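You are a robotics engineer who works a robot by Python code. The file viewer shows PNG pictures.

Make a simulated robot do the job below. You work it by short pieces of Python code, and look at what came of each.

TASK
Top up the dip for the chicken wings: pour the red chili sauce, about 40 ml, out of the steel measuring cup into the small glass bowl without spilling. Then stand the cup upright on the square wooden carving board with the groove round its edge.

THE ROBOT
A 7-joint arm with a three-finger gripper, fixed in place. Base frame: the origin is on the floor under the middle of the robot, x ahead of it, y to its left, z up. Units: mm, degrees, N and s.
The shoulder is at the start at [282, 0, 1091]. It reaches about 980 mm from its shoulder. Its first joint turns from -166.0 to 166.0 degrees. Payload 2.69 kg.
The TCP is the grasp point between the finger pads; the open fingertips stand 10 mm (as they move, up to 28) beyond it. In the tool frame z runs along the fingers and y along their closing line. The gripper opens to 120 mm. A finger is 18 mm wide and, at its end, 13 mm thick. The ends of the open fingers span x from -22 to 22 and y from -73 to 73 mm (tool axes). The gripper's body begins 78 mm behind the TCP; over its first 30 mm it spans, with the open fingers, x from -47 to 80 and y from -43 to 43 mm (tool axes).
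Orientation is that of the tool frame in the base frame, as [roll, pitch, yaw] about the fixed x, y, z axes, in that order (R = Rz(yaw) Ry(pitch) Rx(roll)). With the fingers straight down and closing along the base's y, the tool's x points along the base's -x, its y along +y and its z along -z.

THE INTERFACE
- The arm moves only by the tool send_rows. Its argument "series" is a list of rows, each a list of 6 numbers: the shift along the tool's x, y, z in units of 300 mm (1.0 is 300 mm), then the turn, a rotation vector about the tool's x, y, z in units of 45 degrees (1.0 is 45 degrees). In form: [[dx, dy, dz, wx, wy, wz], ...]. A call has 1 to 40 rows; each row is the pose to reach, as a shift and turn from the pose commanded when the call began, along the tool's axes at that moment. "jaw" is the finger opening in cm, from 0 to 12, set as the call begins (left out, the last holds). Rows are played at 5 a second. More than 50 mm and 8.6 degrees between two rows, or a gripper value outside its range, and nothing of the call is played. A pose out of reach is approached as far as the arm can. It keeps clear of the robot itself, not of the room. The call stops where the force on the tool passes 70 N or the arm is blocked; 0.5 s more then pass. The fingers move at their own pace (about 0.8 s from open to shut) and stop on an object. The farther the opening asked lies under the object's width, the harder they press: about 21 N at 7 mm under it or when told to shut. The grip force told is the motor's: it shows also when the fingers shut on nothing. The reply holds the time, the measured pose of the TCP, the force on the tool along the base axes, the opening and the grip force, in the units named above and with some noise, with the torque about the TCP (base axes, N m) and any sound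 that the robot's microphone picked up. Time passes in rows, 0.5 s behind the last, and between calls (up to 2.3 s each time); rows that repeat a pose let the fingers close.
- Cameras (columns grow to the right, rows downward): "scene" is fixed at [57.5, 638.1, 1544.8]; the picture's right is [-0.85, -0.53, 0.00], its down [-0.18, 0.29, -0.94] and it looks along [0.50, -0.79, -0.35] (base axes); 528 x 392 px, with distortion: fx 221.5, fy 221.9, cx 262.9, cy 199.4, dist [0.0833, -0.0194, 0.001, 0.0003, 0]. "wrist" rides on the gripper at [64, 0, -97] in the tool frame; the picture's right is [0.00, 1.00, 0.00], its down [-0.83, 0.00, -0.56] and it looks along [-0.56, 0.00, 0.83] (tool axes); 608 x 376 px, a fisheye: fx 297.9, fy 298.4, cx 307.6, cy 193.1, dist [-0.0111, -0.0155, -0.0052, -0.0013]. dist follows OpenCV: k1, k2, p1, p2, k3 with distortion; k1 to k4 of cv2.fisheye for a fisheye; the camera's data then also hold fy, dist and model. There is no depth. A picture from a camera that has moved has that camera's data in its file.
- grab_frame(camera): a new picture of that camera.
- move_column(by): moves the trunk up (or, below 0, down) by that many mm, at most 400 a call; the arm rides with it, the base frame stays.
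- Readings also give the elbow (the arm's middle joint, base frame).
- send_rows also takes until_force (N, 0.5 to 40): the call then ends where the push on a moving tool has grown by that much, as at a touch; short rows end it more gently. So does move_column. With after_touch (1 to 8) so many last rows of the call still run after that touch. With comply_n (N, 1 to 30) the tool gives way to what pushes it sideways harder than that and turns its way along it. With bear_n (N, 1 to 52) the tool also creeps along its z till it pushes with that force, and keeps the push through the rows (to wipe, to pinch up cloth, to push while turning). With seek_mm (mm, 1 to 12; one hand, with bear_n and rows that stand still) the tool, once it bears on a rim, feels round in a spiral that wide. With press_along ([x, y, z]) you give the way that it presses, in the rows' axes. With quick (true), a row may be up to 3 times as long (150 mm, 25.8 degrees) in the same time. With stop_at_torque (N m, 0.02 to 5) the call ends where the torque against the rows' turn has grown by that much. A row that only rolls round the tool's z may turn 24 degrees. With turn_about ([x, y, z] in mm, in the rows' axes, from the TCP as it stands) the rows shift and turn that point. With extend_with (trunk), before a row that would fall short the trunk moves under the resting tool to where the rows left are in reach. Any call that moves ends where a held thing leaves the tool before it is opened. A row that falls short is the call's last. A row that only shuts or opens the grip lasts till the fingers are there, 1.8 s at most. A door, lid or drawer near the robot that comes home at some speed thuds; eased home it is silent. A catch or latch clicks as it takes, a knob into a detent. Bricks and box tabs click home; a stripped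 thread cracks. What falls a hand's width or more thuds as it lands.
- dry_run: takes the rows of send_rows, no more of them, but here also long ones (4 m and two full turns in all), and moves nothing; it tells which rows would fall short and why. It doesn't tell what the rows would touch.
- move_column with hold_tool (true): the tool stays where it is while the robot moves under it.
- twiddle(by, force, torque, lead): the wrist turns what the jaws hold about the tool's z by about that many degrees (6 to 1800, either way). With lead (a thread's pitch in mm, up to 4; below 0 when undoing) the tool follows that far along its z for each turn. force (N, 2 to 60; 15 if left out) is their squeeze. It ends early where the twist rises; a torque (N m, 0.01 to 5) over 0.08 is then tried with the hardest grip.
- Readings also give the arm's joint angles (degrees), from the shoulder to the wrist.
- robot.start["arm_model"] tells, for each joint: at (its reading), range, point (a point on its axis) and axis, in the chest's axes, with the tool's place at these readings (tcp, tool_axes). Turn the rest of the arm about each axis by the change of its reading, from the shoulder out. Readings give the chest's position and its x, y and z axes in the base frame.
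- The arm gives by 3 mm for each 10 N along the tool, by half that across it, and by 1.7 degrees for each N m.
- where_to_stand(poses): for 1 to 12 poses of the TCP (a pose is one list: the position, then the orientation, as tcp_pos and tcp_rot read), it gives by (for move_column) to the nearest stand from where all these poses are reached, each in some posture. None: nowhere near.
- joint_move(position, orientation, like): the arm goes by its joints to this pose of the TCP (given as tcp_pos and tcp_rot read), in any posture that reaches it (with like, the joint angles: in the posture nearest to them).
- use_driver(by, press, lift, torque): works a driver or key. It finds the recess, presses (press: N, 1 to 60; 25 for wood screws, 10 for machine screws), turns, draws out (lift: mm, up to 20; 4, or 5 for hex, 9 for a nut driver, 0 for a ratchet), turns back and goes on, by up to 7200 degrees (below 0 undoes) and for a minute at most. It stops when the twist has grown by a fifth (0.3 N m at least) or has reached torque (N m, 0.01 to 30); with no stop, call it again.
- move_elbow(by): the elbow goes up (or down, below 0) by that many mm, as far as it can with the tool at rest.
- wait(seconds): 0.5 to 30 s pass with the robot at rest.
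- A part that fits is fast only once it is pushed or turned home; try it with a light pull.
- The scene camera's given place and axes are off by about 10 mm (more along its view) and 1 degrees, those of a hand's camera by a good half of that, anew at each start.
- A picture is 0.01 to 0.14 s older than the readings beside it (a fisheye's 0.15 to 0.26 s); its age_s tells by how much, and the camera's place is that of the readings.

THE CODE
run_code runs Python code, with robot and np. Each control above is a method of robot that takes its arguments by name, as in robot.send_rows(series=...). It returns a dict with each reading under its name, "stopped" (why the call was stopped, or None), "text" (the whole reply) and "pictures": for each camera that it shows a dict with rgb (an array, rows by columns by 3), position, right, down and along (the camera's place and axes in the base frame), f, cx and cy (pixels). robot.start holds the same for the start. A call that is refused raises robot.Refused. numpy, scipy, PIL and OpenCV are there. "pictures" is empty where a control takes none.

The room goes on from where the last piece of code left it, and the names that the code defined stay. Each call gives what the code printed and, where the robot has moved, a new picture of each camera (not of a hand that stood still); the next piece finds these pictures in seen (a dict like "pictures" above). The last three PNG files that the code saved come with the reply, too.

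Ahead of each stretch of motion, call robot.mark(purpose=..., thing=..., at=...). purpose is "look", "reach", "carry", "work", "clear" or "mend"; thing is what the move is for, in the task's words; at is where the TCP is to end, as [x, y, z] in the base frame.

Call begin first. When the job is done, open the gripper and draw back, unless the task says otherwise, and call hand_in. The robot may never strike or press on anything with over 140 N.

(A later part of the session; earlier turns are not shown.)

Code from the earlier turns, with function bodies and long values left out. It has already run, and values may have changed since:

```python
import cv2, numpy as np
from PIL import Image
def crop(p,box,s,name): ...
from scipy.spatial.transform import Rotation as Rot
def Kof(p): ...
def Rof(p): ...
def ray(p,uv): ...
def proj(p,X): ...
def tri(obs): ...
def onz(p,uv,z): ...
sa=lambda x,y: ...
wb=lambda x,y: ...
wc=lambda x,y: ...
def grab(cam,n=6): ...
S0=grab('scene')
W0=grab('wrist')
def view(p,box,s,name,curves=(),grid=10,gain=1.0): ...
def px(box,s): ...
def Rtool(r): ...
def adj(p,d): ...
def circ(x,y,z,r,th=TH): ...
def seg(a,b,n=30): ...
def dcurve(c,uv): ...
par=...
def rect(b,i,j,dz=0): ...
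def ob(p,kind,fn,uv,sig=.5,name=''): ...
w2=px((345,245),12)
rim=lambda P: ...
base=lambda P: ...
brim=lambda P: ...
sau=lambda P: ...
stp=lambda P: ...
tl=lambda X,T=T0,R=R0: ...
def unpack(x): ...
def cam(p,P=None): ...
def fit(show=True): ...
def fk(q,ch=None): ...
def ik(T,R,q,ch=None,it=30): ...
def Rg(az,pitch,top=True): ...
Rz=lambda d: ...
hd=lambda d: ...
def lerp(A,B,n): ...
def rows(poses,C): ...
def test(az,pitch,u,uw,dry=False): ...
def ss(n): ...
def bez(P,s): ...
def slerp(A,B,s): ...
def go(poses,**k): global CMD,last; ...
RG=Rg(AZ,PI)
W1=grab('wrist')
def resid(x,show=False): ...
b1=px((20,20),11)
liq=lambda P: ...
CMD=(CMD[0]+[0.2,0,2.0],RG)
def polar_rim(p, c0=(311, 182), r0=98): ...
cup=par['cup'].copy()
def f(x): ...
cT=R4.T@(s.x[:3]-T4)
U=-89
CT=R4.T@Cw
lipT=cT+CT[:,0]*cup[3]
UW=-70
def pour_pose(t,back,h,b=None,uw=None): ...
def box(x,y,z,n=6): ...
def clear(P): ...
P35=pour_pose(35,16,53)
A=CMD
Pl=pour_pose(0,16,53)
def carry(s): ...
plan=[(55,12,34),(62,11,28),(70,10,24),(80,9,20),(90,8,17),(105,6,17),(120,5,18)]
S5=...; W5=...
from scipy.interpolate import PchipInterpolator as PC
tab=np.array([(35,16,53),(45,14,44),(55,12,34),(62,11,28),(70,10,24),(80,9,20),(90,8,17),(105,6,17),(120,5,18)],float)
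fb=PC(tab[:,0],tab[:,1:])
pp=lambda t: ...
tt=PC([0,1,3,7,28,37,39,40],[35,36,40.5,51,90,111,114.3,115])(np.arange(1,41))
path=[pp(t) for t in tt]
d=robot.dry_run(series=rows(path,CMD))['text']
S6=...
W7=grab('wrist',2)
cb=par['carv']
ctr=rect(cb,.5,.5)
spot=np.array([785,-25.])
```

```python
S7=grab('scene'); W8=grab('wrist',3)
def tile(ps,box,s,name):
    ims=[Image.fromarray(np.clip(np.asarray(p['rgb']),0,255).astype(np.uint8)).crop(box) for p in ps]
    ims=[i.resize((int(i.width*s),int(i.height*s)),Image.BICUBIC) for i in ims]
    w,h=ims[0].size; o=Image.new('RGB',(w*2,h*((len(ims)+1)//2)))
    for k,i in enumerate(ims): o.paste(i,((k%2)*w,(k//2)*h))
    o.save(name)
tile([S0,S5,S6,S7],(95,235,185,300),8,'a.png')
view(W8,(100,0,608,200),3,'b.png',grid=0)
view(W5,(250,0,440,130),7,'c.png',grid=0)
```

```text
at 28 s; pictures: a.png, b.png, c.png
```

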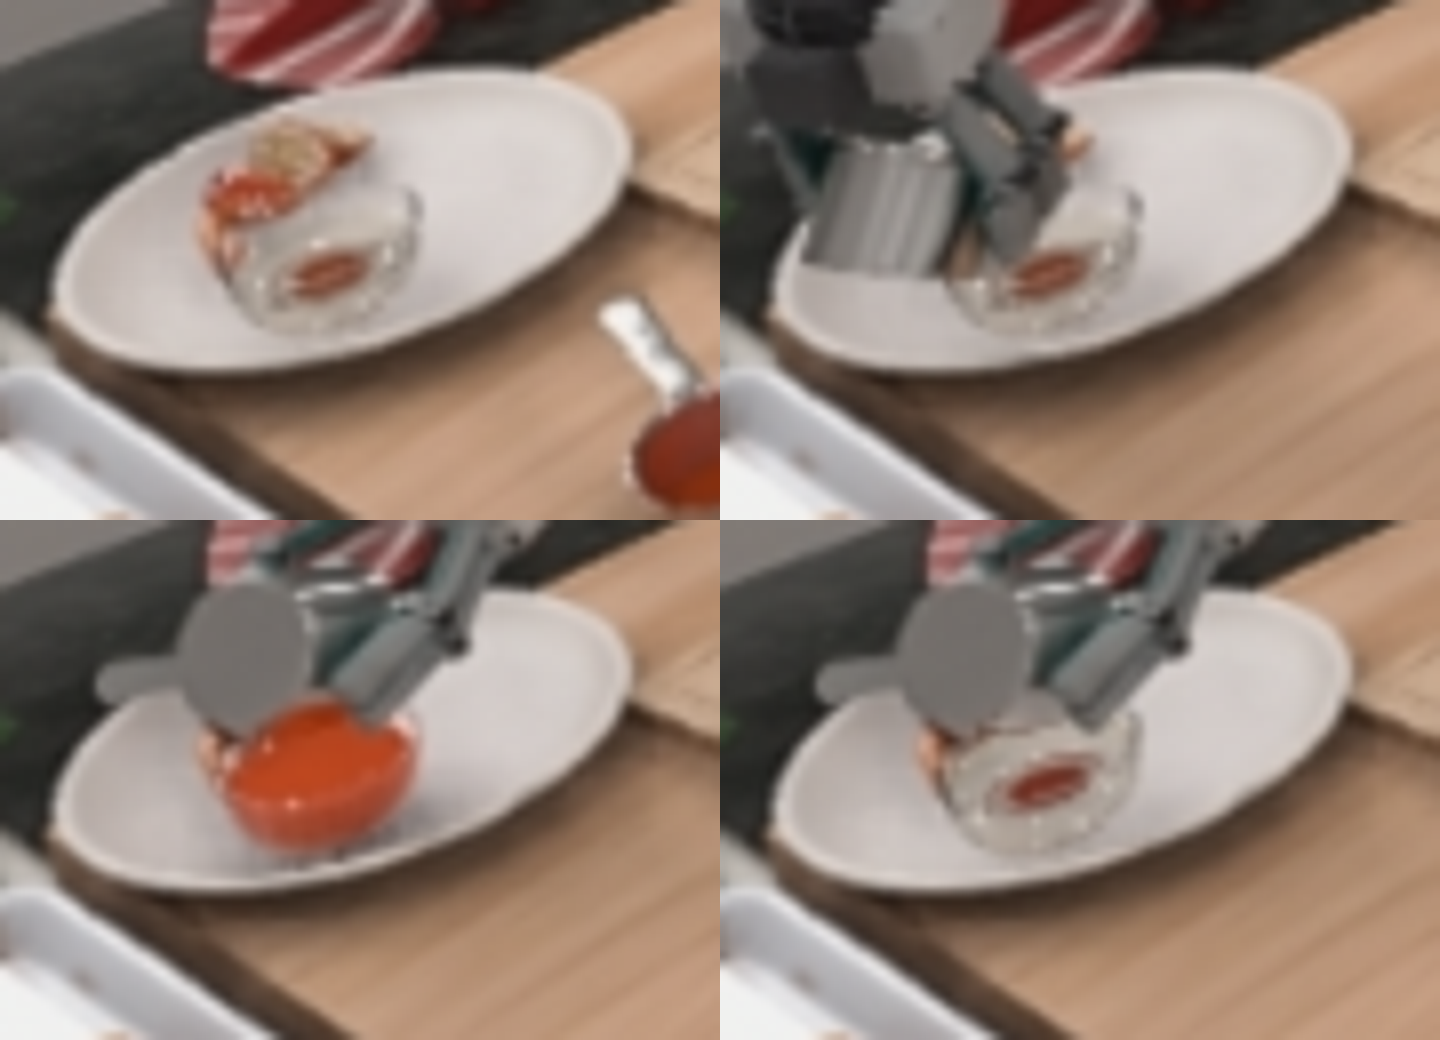

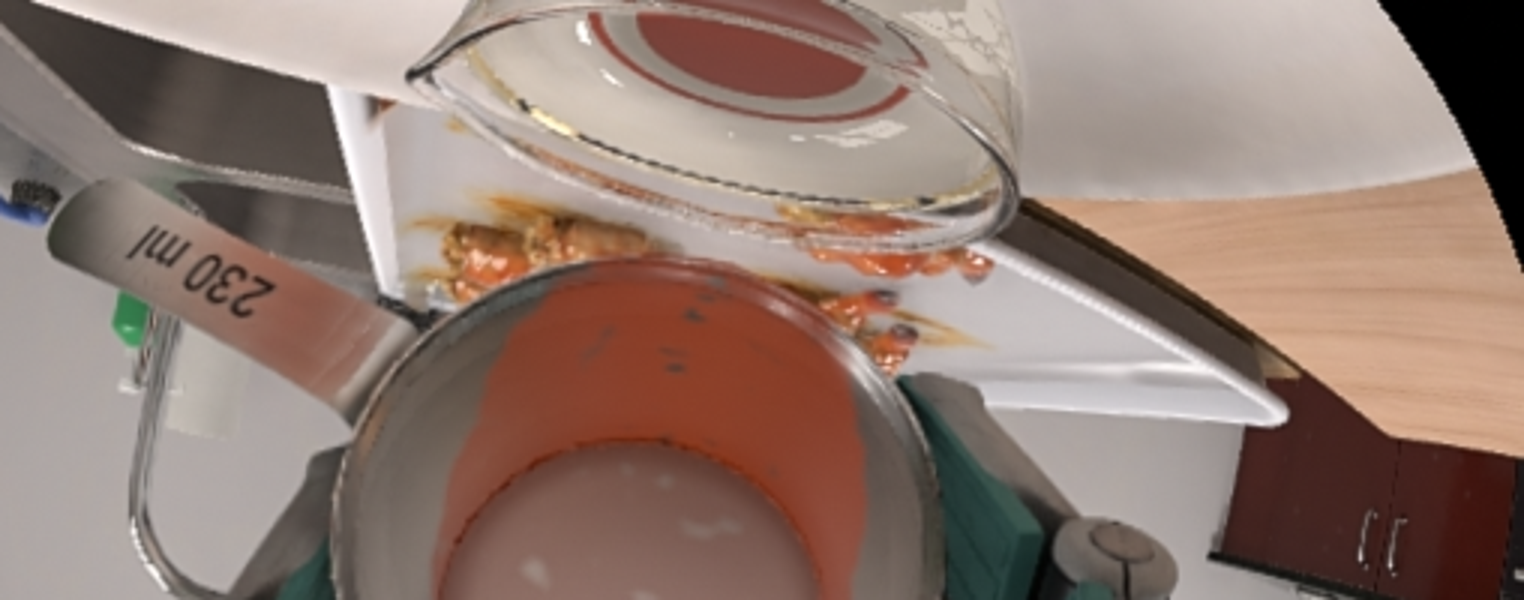

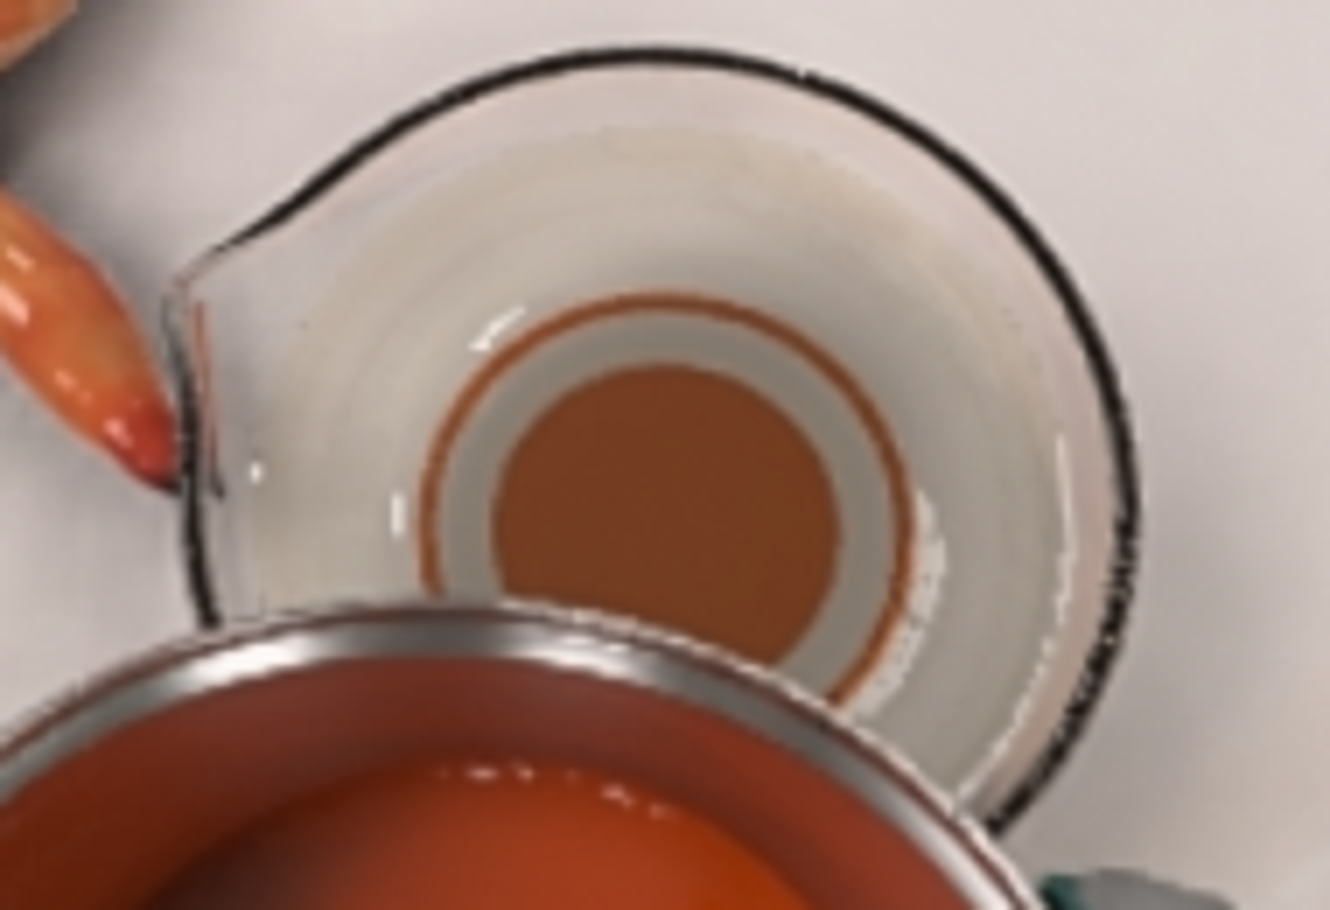

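```python
W5['id']='v_5'; par['v_5']=np.zeros(6); W7['id']='v_7'; par['v_7']=np.zeros(6)
c5=px((250,0),7); a7=px((190,0),4)
bowl_old=par['bowl'].copy()
ob(W5,'c',brim,c5((450,102),(550,64),(660,54),(800,80),(950,160),(1060,285),(1120,420),(1128,560),(1085,710),(1000,820),(207,615)),.6,'W5bowl')
ob(W7,'c',brim,a7((430,10),(560,20),(700,52),(830,105),(930,170),(992,250),(960,308),(860,328),(700,312),(560,282),(430,238)),1,'W7bowl')
par['l0']=np.array([988,37.]); par['l1']=np.array([995,39.])
l0=lambda P:circ(P['bowl'][0],P['bowl'][1],*P['l0']); l1=lambda P:circ(P['bowl'][0],P['bowl'][1],*P['l1'])
ob(W5,'c',l0,c5((255,480),(300,320),(400,205),(650,127),(850,175),(1000,310),(1060,480)),1,'W5l0')
ob(W1,'c',l0,b1((740,293),(650,318),(560,385),(480,470),(400,570),(345,680)),1,'W1l0')
ob(W0,'c',l0,w2((480,530),(560,570),(700,558),(800,505),(865,440)),1,'W0l0')
ob(W7,'c',l1,a7((272,78),(335,140),(420,188),(520,222),(620,247),(730,265),(830,272),(920,262),(968,235)),1,'W7l1')
fit(False)
a,b=par['l0'],par['l1']; print('added ml',np.pi*(b[0]-a[0])*(a[1]**2+a[1]*b[1]+b[1]**2)/3000)
```

```text
ds [-8.8 -8.3 14.4  0.7  0.4 -0.6] +- [3.7 3.5 3.5 0.2 0.2 0.2]
dw [-1.8 -0.9 -5.7 -0.3  0.1 -0.4] +- [1.2 1.1 1.2 0.1 0.1 0.2]
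big [573.3 315.2 951.4   0.2 454.8 606.7  35.2] +- [1.1 1.1 1.3 0.2 2.6 2.6 1.3]
carv [579.1  95.6 964.5   3.  292.  280.2] +- [1.4 1.2 1.4 0.3 2.6 1.9]
cup [ 614.9  239.6 1002.1   39.4   36. ] +- [1.  0.9 1.1 0.2 0.5]
bowl [905.  244.8 999.6  41.7] +- [1.5 1.1 1.1 0.3]
sauce [973.1  17.8] +- [1.3 0.6]
st [695.7 -44.1 683.5 -84. ] +- [1.9 1.5 1.9 1.6]
htip [ 734.2  206.6 1002.1] +- [1.6 1.1 1.6]
v_1 [-0.9  1.7  1.7  0.1 -0.   0. ] +- [1.  1.1 1.1 0.1 0.1 0.1]
v_0 [-0.7 -1.9 -0.6  0.1  0.1  0. ] +- [1.2 1.2 1.1 0.1 0.1 0.1]
liq [964.7  35.5] +- [1.4 0.3]
v_2 [ 1.1 -0.6 -0.1 -0.1  0.  -0.1] +- [0.9 1.  1.  0.1 0.1 0.1]
v_5 [-0.1  0.1  0.1 -0.   0.   0. ] +- [1.  1.1 1.1 0.1 0.1 0.1]
v_7 [ 0.4  0.5 -1.3 -0.1 -0.   0. ] +- [1.  1.3 1.4 0.1 0.1 0.1]
l0 [984.1  39.2] +- [1.5 0.5]
l1 [991.7  40.7] +- [1.2 0.7]
added ml 38.05730040775034
at 28 s; pictures: none, as the robot has not moved
```

```python
spot=np.array([747,3.])
RP=slerp(RG,Rz(U)@CT.T,.6)
zt=par['carv'][2]+(par['cup'][2]-par['big'][2])
TP=np.r_[spot,zt]-RP@cT; print('touch at',TP)
H=TP+[0,0,12]
tt=PC([0,1,3,11,20,27,40],[115,113.5,105,56,14,0,0])(np.arange(1,41))
path=[]
for i,t in enumerate(tt,1):
    s=np.clip((i-9)/31,0,1); s=s*s*(3-2*s)
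    Tb=pp(max(t,40))[0]+[0,0,14*min(1,i/9)]
    R=slerp(pour_pose(0,0,0)[1],RP,s); R=Rot.from_rotvec(np.radians(t)*hd(UW+(U-UW)*s+90)).as_matrix()@R
    path.append((bez([Tb,Tb+[-70,-40,22],H+[0,15,75],H],s),R))
for P in path[::3]: print(P[0].round(0),clear(P))
d=robot.dry_run(series=rows(path,CMD))['text']; print(d)
if 'every row' in d and min(min(c[0] for c in clear(P)) for P in path)>=14:
    robot.mark(purpose='carry',thing='steel measuring cup to the square wooden carving board',at=H.tolist())
    go(path)
    W9=grab('wrist',3); view(W9,(0,0,608,376),2,'a.png',grid=0)
    view(grab('scene'),(90,190,280,320),6,'b.png',grid=0)
```

```text
touch at [ 745.85412469    8.5360454  1003.29956296]
[ 905.  243. 1064.] [(31, 1017), (23, 1022), (71, 1018), (35, 1022)]
[ 900.  255. 1069.] [(30, 1022), (24, 1023), (82, 1049), (40, 1026)]
[ 895.  271. 1073.] [(27, 1025), (28, 1027), (104, 1091), (48, 1034)]
[ 889.  284. 1076.] [(25, 1020), (36, 1035), (134, 1131), (58, 1045)]
[ 876.  289. 1084.] [(28, 1026), (54, 1046), (158, 1146), (72, 1063)]
[ 857.  274. 1089.] [(34, 1034), (67, 1049), (164, 1136), (82, 1078)]
[ 834.  240. 1091.] [(44, 1041), (68, 1053), (151, 1125), (91, 1090)]
[ 809.  191. 1090.] [(60, 1045), (69, 1053), (133, 1112), (101, 1095)]
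[ 785.  134. 1083.] [(97, 1043), (99, 1049), (123, 1097), (129, 1094)]
[ 766.   81. 1071.] [(143, 1031), (130, 1037), (132, 1082), (169, 1082)]
[ 754.   42. 1054.] [(179, 1014), (153, 1020), (146, 1065), (204, 1065)]
[ 748.   19. 1036.] [(200, 996), (161, 1001), (153, 1047), (226, 1047)]
[ 746.   10. 1021.] [(207, 981), (161, 987), (152, 1032), (235, 1033)]
[ 746.    9. 1015.] [(208, 976), (160, 981), (149, 1026), (237, 1027)]
every row is in reach
time: 37.0
tcp_pos: [745.1, 8.9, 1015.6]
tcp_rot: [-179.9, -51.6, -74.9]
wrist_force: [-0.2, -0.5, 0.1]
moment: [0.04, 0.03, -0.02]
gripper_width: 78.0
grasp_force: 20.9
joint angles: [-4.0, 29.5, 25.1, 116.2, -66.5, 74.2, -35.0]
elbow: [502.4, 30.5, 1414.1]
joints allow a turn about the tool's z of: [210.0, -140.0]
trunk travel left (down, up): [-387.0, 199.0]
chest position: [281.7, 1.0, 1089.0]
chest axes: [[1.0, 0.0, -0.001], [0.0, 1.0, -0.0004], [0.001, 0.0004, 1.0]]
aim [ 745.9    8.5 1015.3] err [-0.8  0.4  0.3] [-0.11  0.18  0.14]
at 37 s; pictures: scene, wrist, a.png, b.png
```

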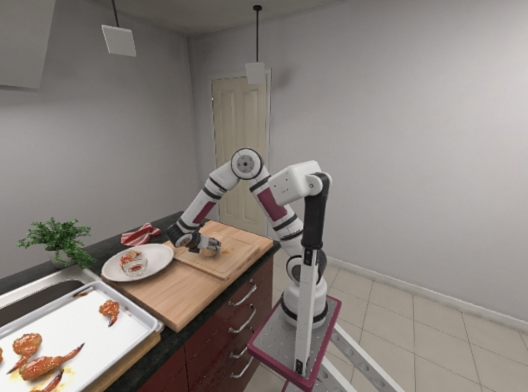

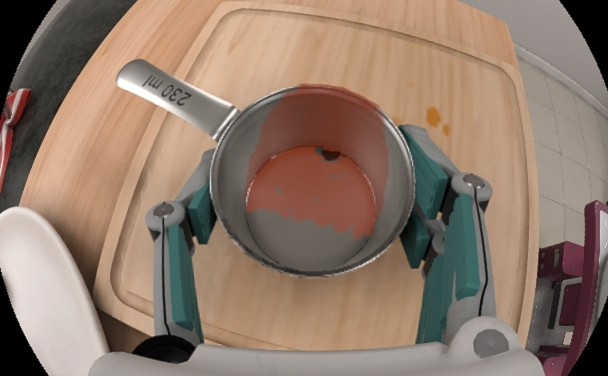

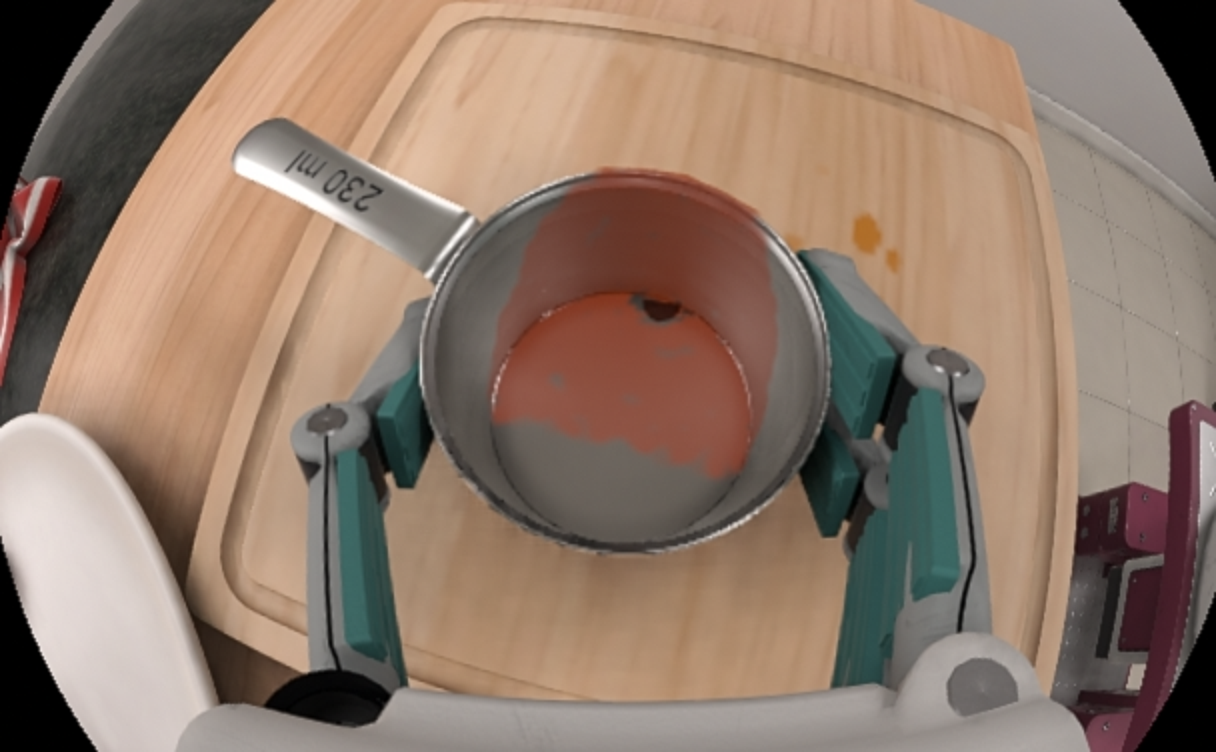

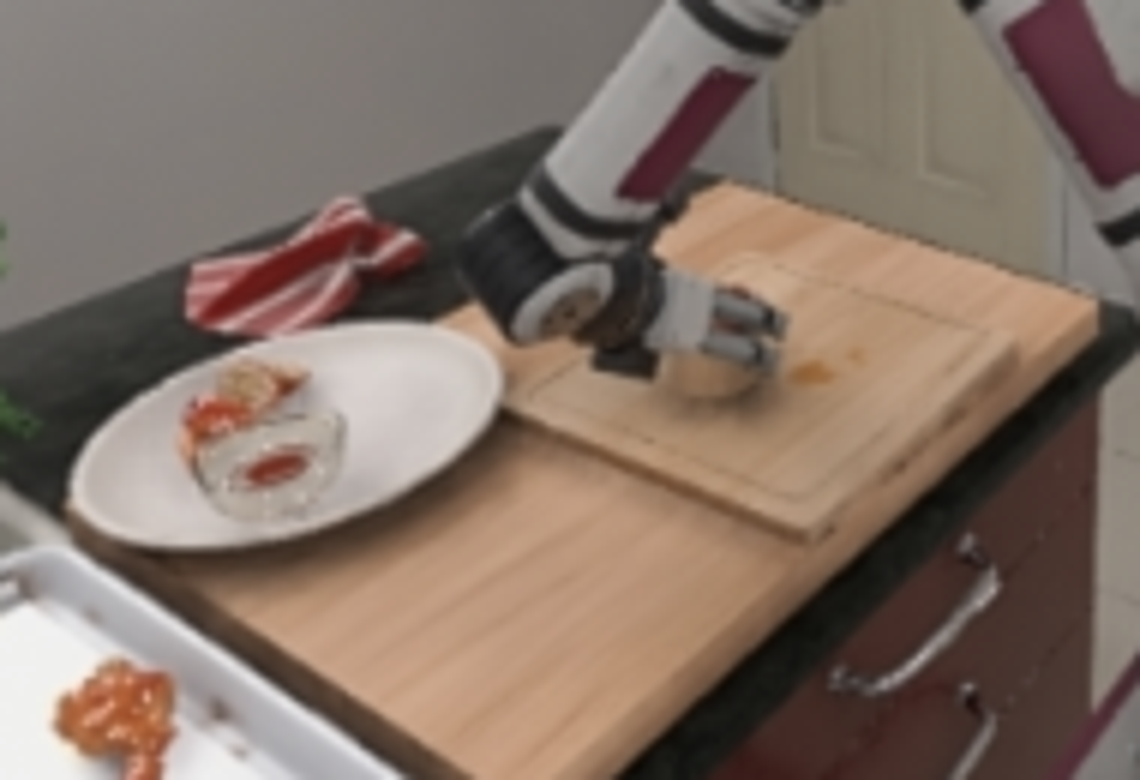

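```python
robot.mark(purpose='carry',thing='steel measuring cup onto the square wooden carving board',at=TP.tolist())
A=CMD[0].copy()
go([(A-[0,0,d],RP) for d in (2.5,5,7,8.5,10,11,12,13,14,15,16,17,18)],until_force=3)
```

```text
time: 39.3
tcp_pos: [746.8, 7.5, 1006.0]
tcp_rot: [-179.9, -51.6, -74.9]
wrist_force: [0.3, 1.3, -0.1]
moment: [0.01, 0.0, -0.02]
gripper_width: 78.0
grasp_force: 20.9
joint angles: [-4.3, 30.7, 24.7, 116.2, -67.2, 73.8, -33.8]
elbow: [511.8, 34.6, 1409.5]
joints allow a turn about the tool's z of: [210.0, -140.0]
trunk travel left (down, up): [-388.0, 198.0]
chest position: [281.7, 1.1, 1089.0]
chest axes: [[1.0, 0.0, -0.001], [0.0, 1.0, -0.0004], [0.001, 0.0004, 1.0]]
stopped in row 8: the force on the tool changed by as much as was asked; the commanded pose now lies on the row's line, as far along as the tool got
aim [745.9   8.5 997.3] err [ 0.9 -1.   8.7] [-0.11  0.18  0.14]
at 39 s; pictures: scene, wrist
```

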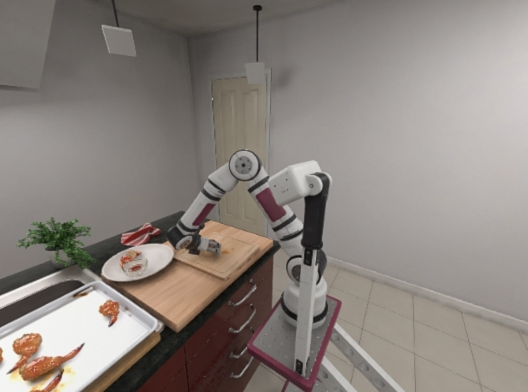

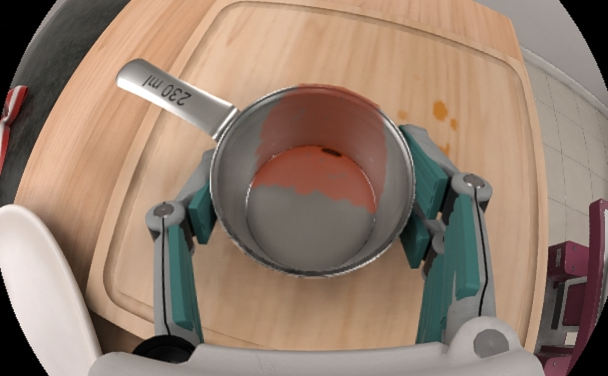

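```python
A,R=CMD; E=A-140*R[:,2]+[0,0,30]
robot.mark(purpose='clear',thing='steel measuring cup',at=E.tolist())
go([(A,R)],jaw=11.5)
go([(bez([A,A-80*R[:,2],E],s),R) for s in ss(10)])
W10=grab('wrist',4); S10=grab('scene')
c=np.r_[(A+R@cT)[:2],zt+1]
view(cam(W10),(0,0,608,376),2.2,'a.png',[(circ(*c,par['cup'][3])[::4],'cyan')],grid=0)
tile([S0,S10],(0,195,290,392),3,'b.png')
view(cam(S10),(90,205,280,300),7,'c.png',[(circ(*c,par['cup'][3])[::6],'cyan'),(brim(par)[::6],'blue')],grid=0)
```

```text
time: 40.2
tcp_pos: [746.9, 7.4, 1006.3]
tcp_rot: [-180.0, -51.6, -74.9]
wrist_force: [0.5, 0.2, 0.5]
mean force: [0.05, -0.22, -0.12]
moment: [-0.03, -0.01, -0.02]
gripper_width: 114.9
grasp_force: 0.0
joint angles: [-4.3, 30.7, 24.7, 116.2, -67.1, 73.8, -34.0]
elbow: [511.8, 34.6, 1409.5]
joints allow a turn about the tool's z of: [210.0, -140.0]
trunk travel left (down, up): [-388.0, 198.0]
chest position: [281.7, 1.1, 1089.0]
chest axes: [[1.0, 0.0, -0.001], [0.0, 1.0, -0.0004], [0.001, 0.0004, 1.0]]
aim [ 746.8    7.5 1006. ] err [ 0.1 -0.1  0.3] [-0.02  0.06 -0.08]
time: 42.6
tcp_pos: [715.3, 113.9, 1123.5]
tcp_rot: [-179.9, -51.6, -74.9]
wrist_force: [0.2, 0.1, 0.1]
moment: [0.01, 0.01, -0.01]
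gripper_width: 114.9
grasp_force: 0.0
joint angles: [-13.3, 23.5, 30.4, 104.6, -54.4, 90.8, -42.9]
elbow: [459.0, 60.5, 1437.2]
joints allow a turn about the tool's z of: [220.0, -140.0]
trunk travel left (down, up): [-388.0, 198.0]
chest position: [282.3, 1.3, 1089.2]
chest axes: [[1.0, 0.0, -0.0009], [0.0, 1.0, -0.0006], [0.0009, 0.0006, 1.0]]
aim [ 718.   113.4 1123. ] err [-2.7  0.5  0.5] [0. 0. 0.]
at 43 s; pictures: scene, wrist, a.png, b.png, c.png
```

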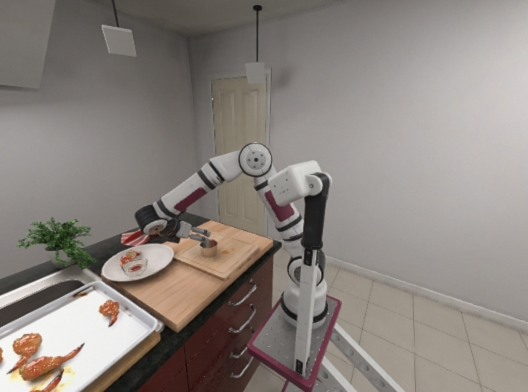

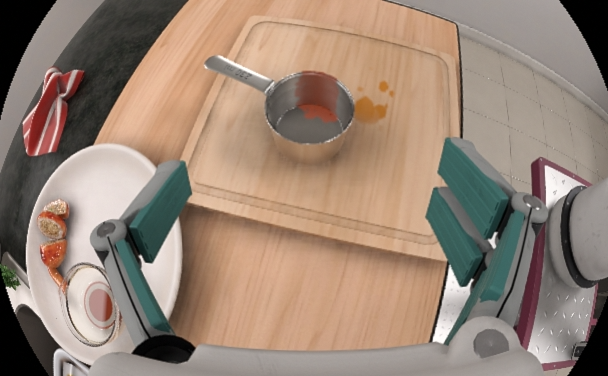

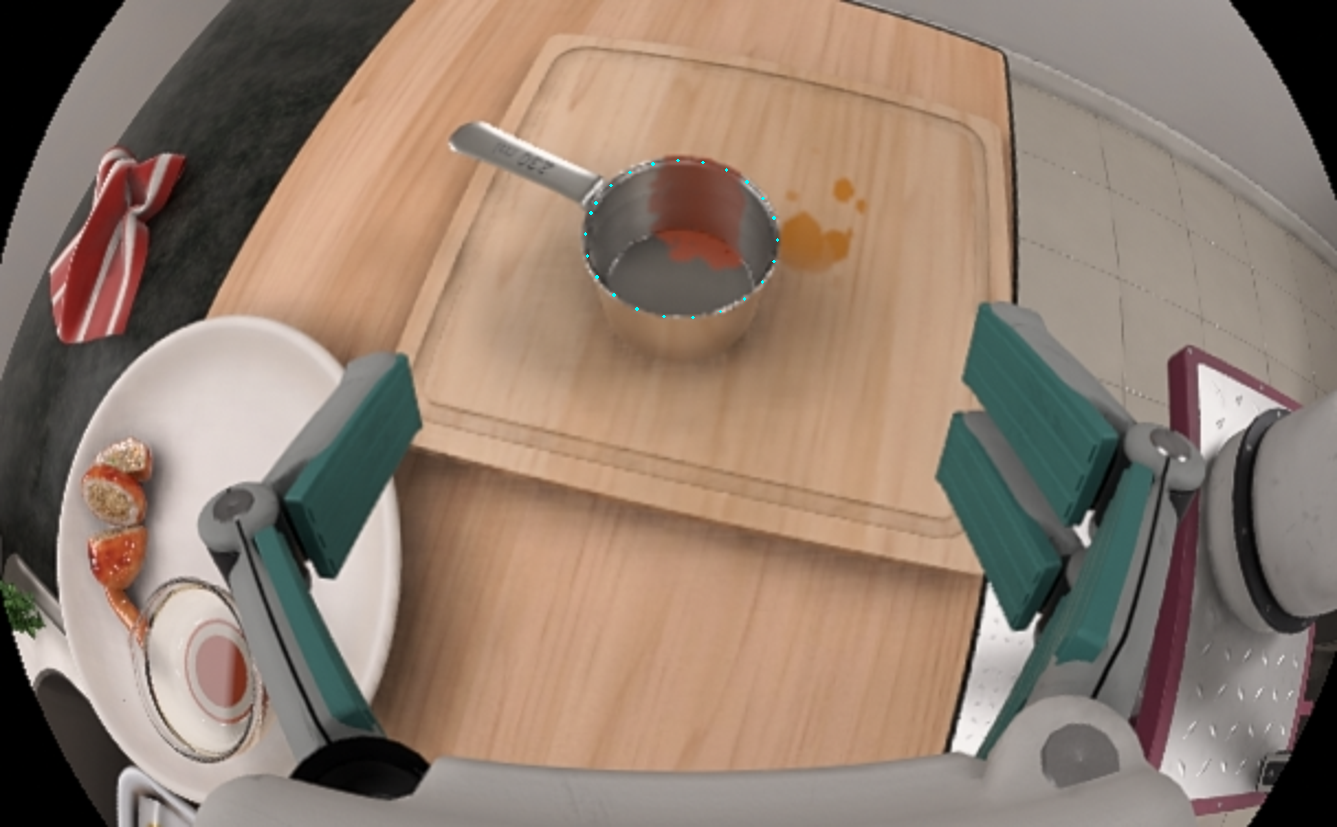

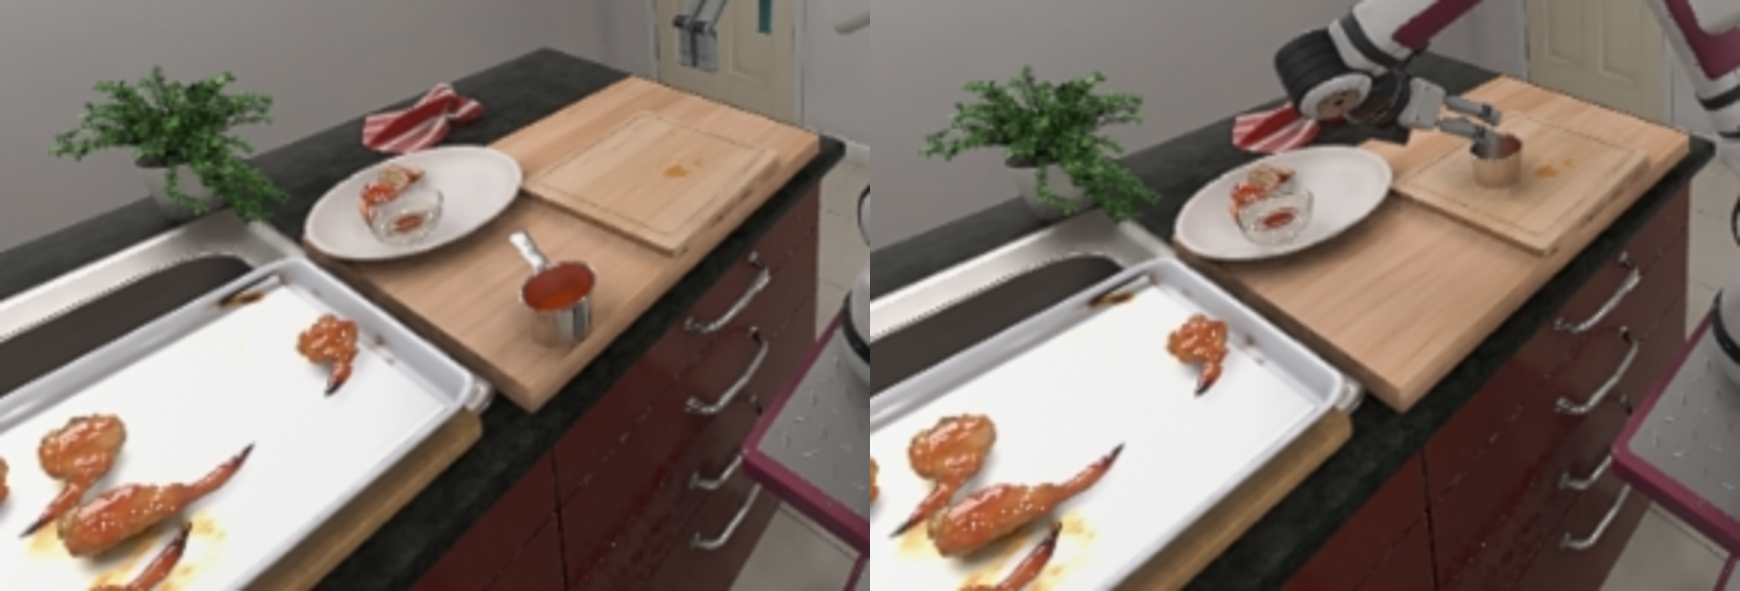

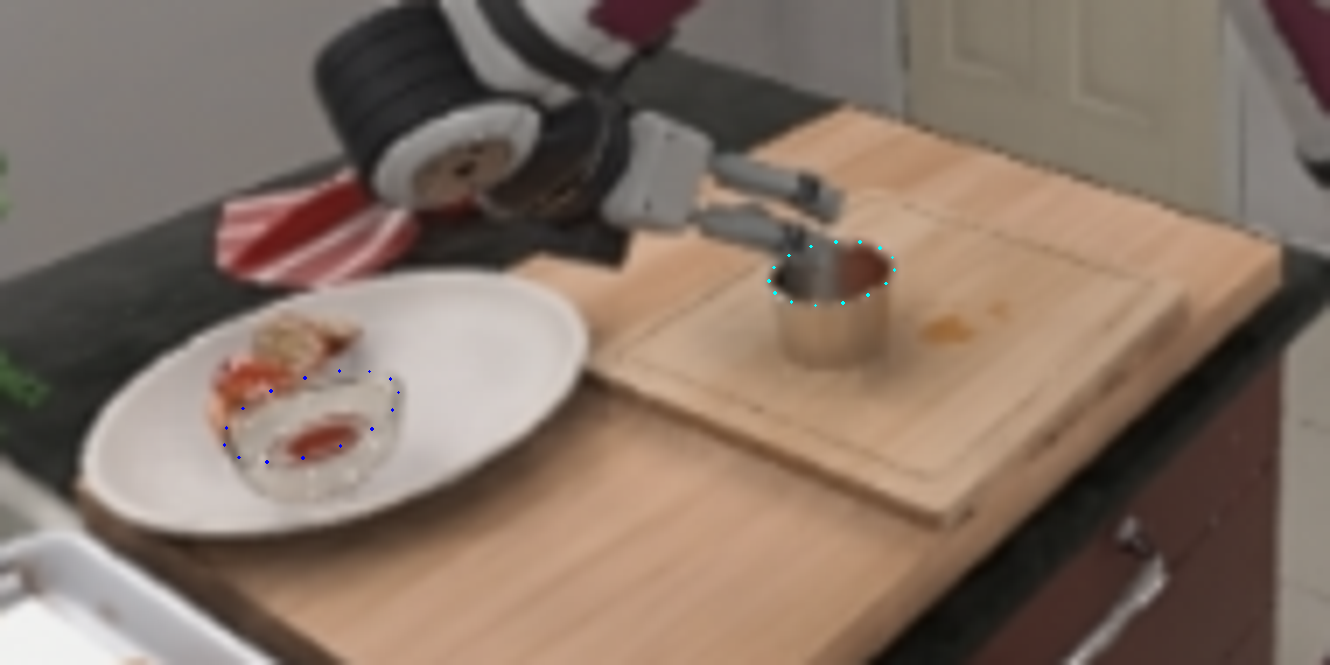

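```python
X=onz(cam(W10),[(125/2.2-.5,700/2.2-.5)],965); print(X, proj(cam(W5),X))
view(W10,(20,240,140,370),8,'a.png')
view(cam(W5),(160,0,340,130),6,'b.png',[(circ(*X[0],12)[::6],'blue')])
```

```text
[[986.49571161 307.2976055  965.        ]] [[213.91192583  92.87966572]]
at 43 s; pictures: a.png, b.png
```

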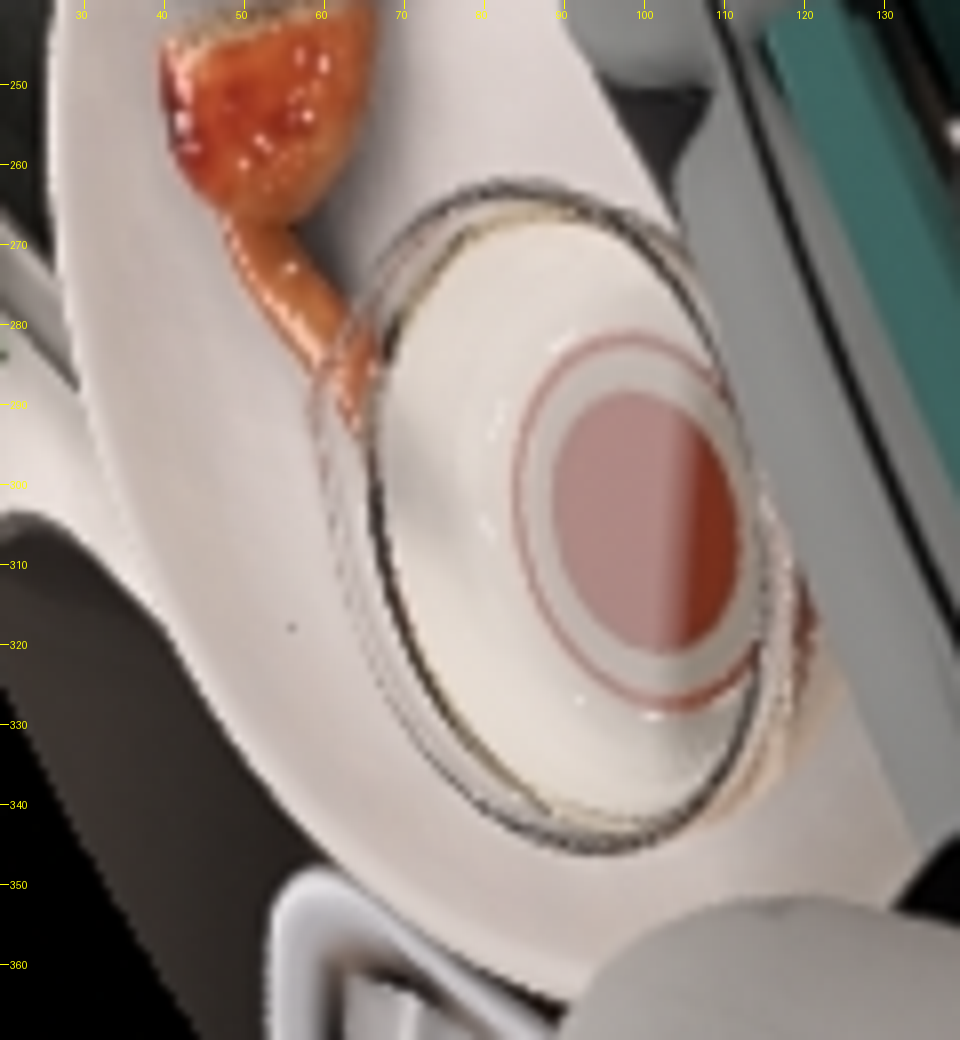

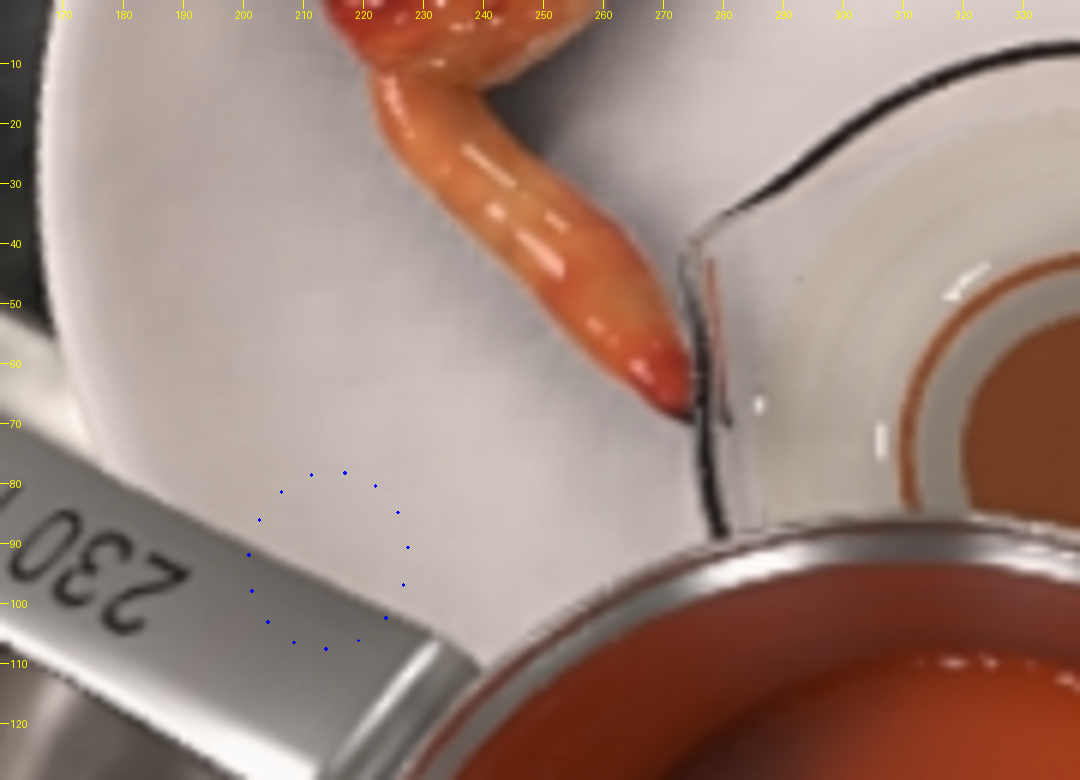

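Request:
hand_in()

```text
Handed in.
```

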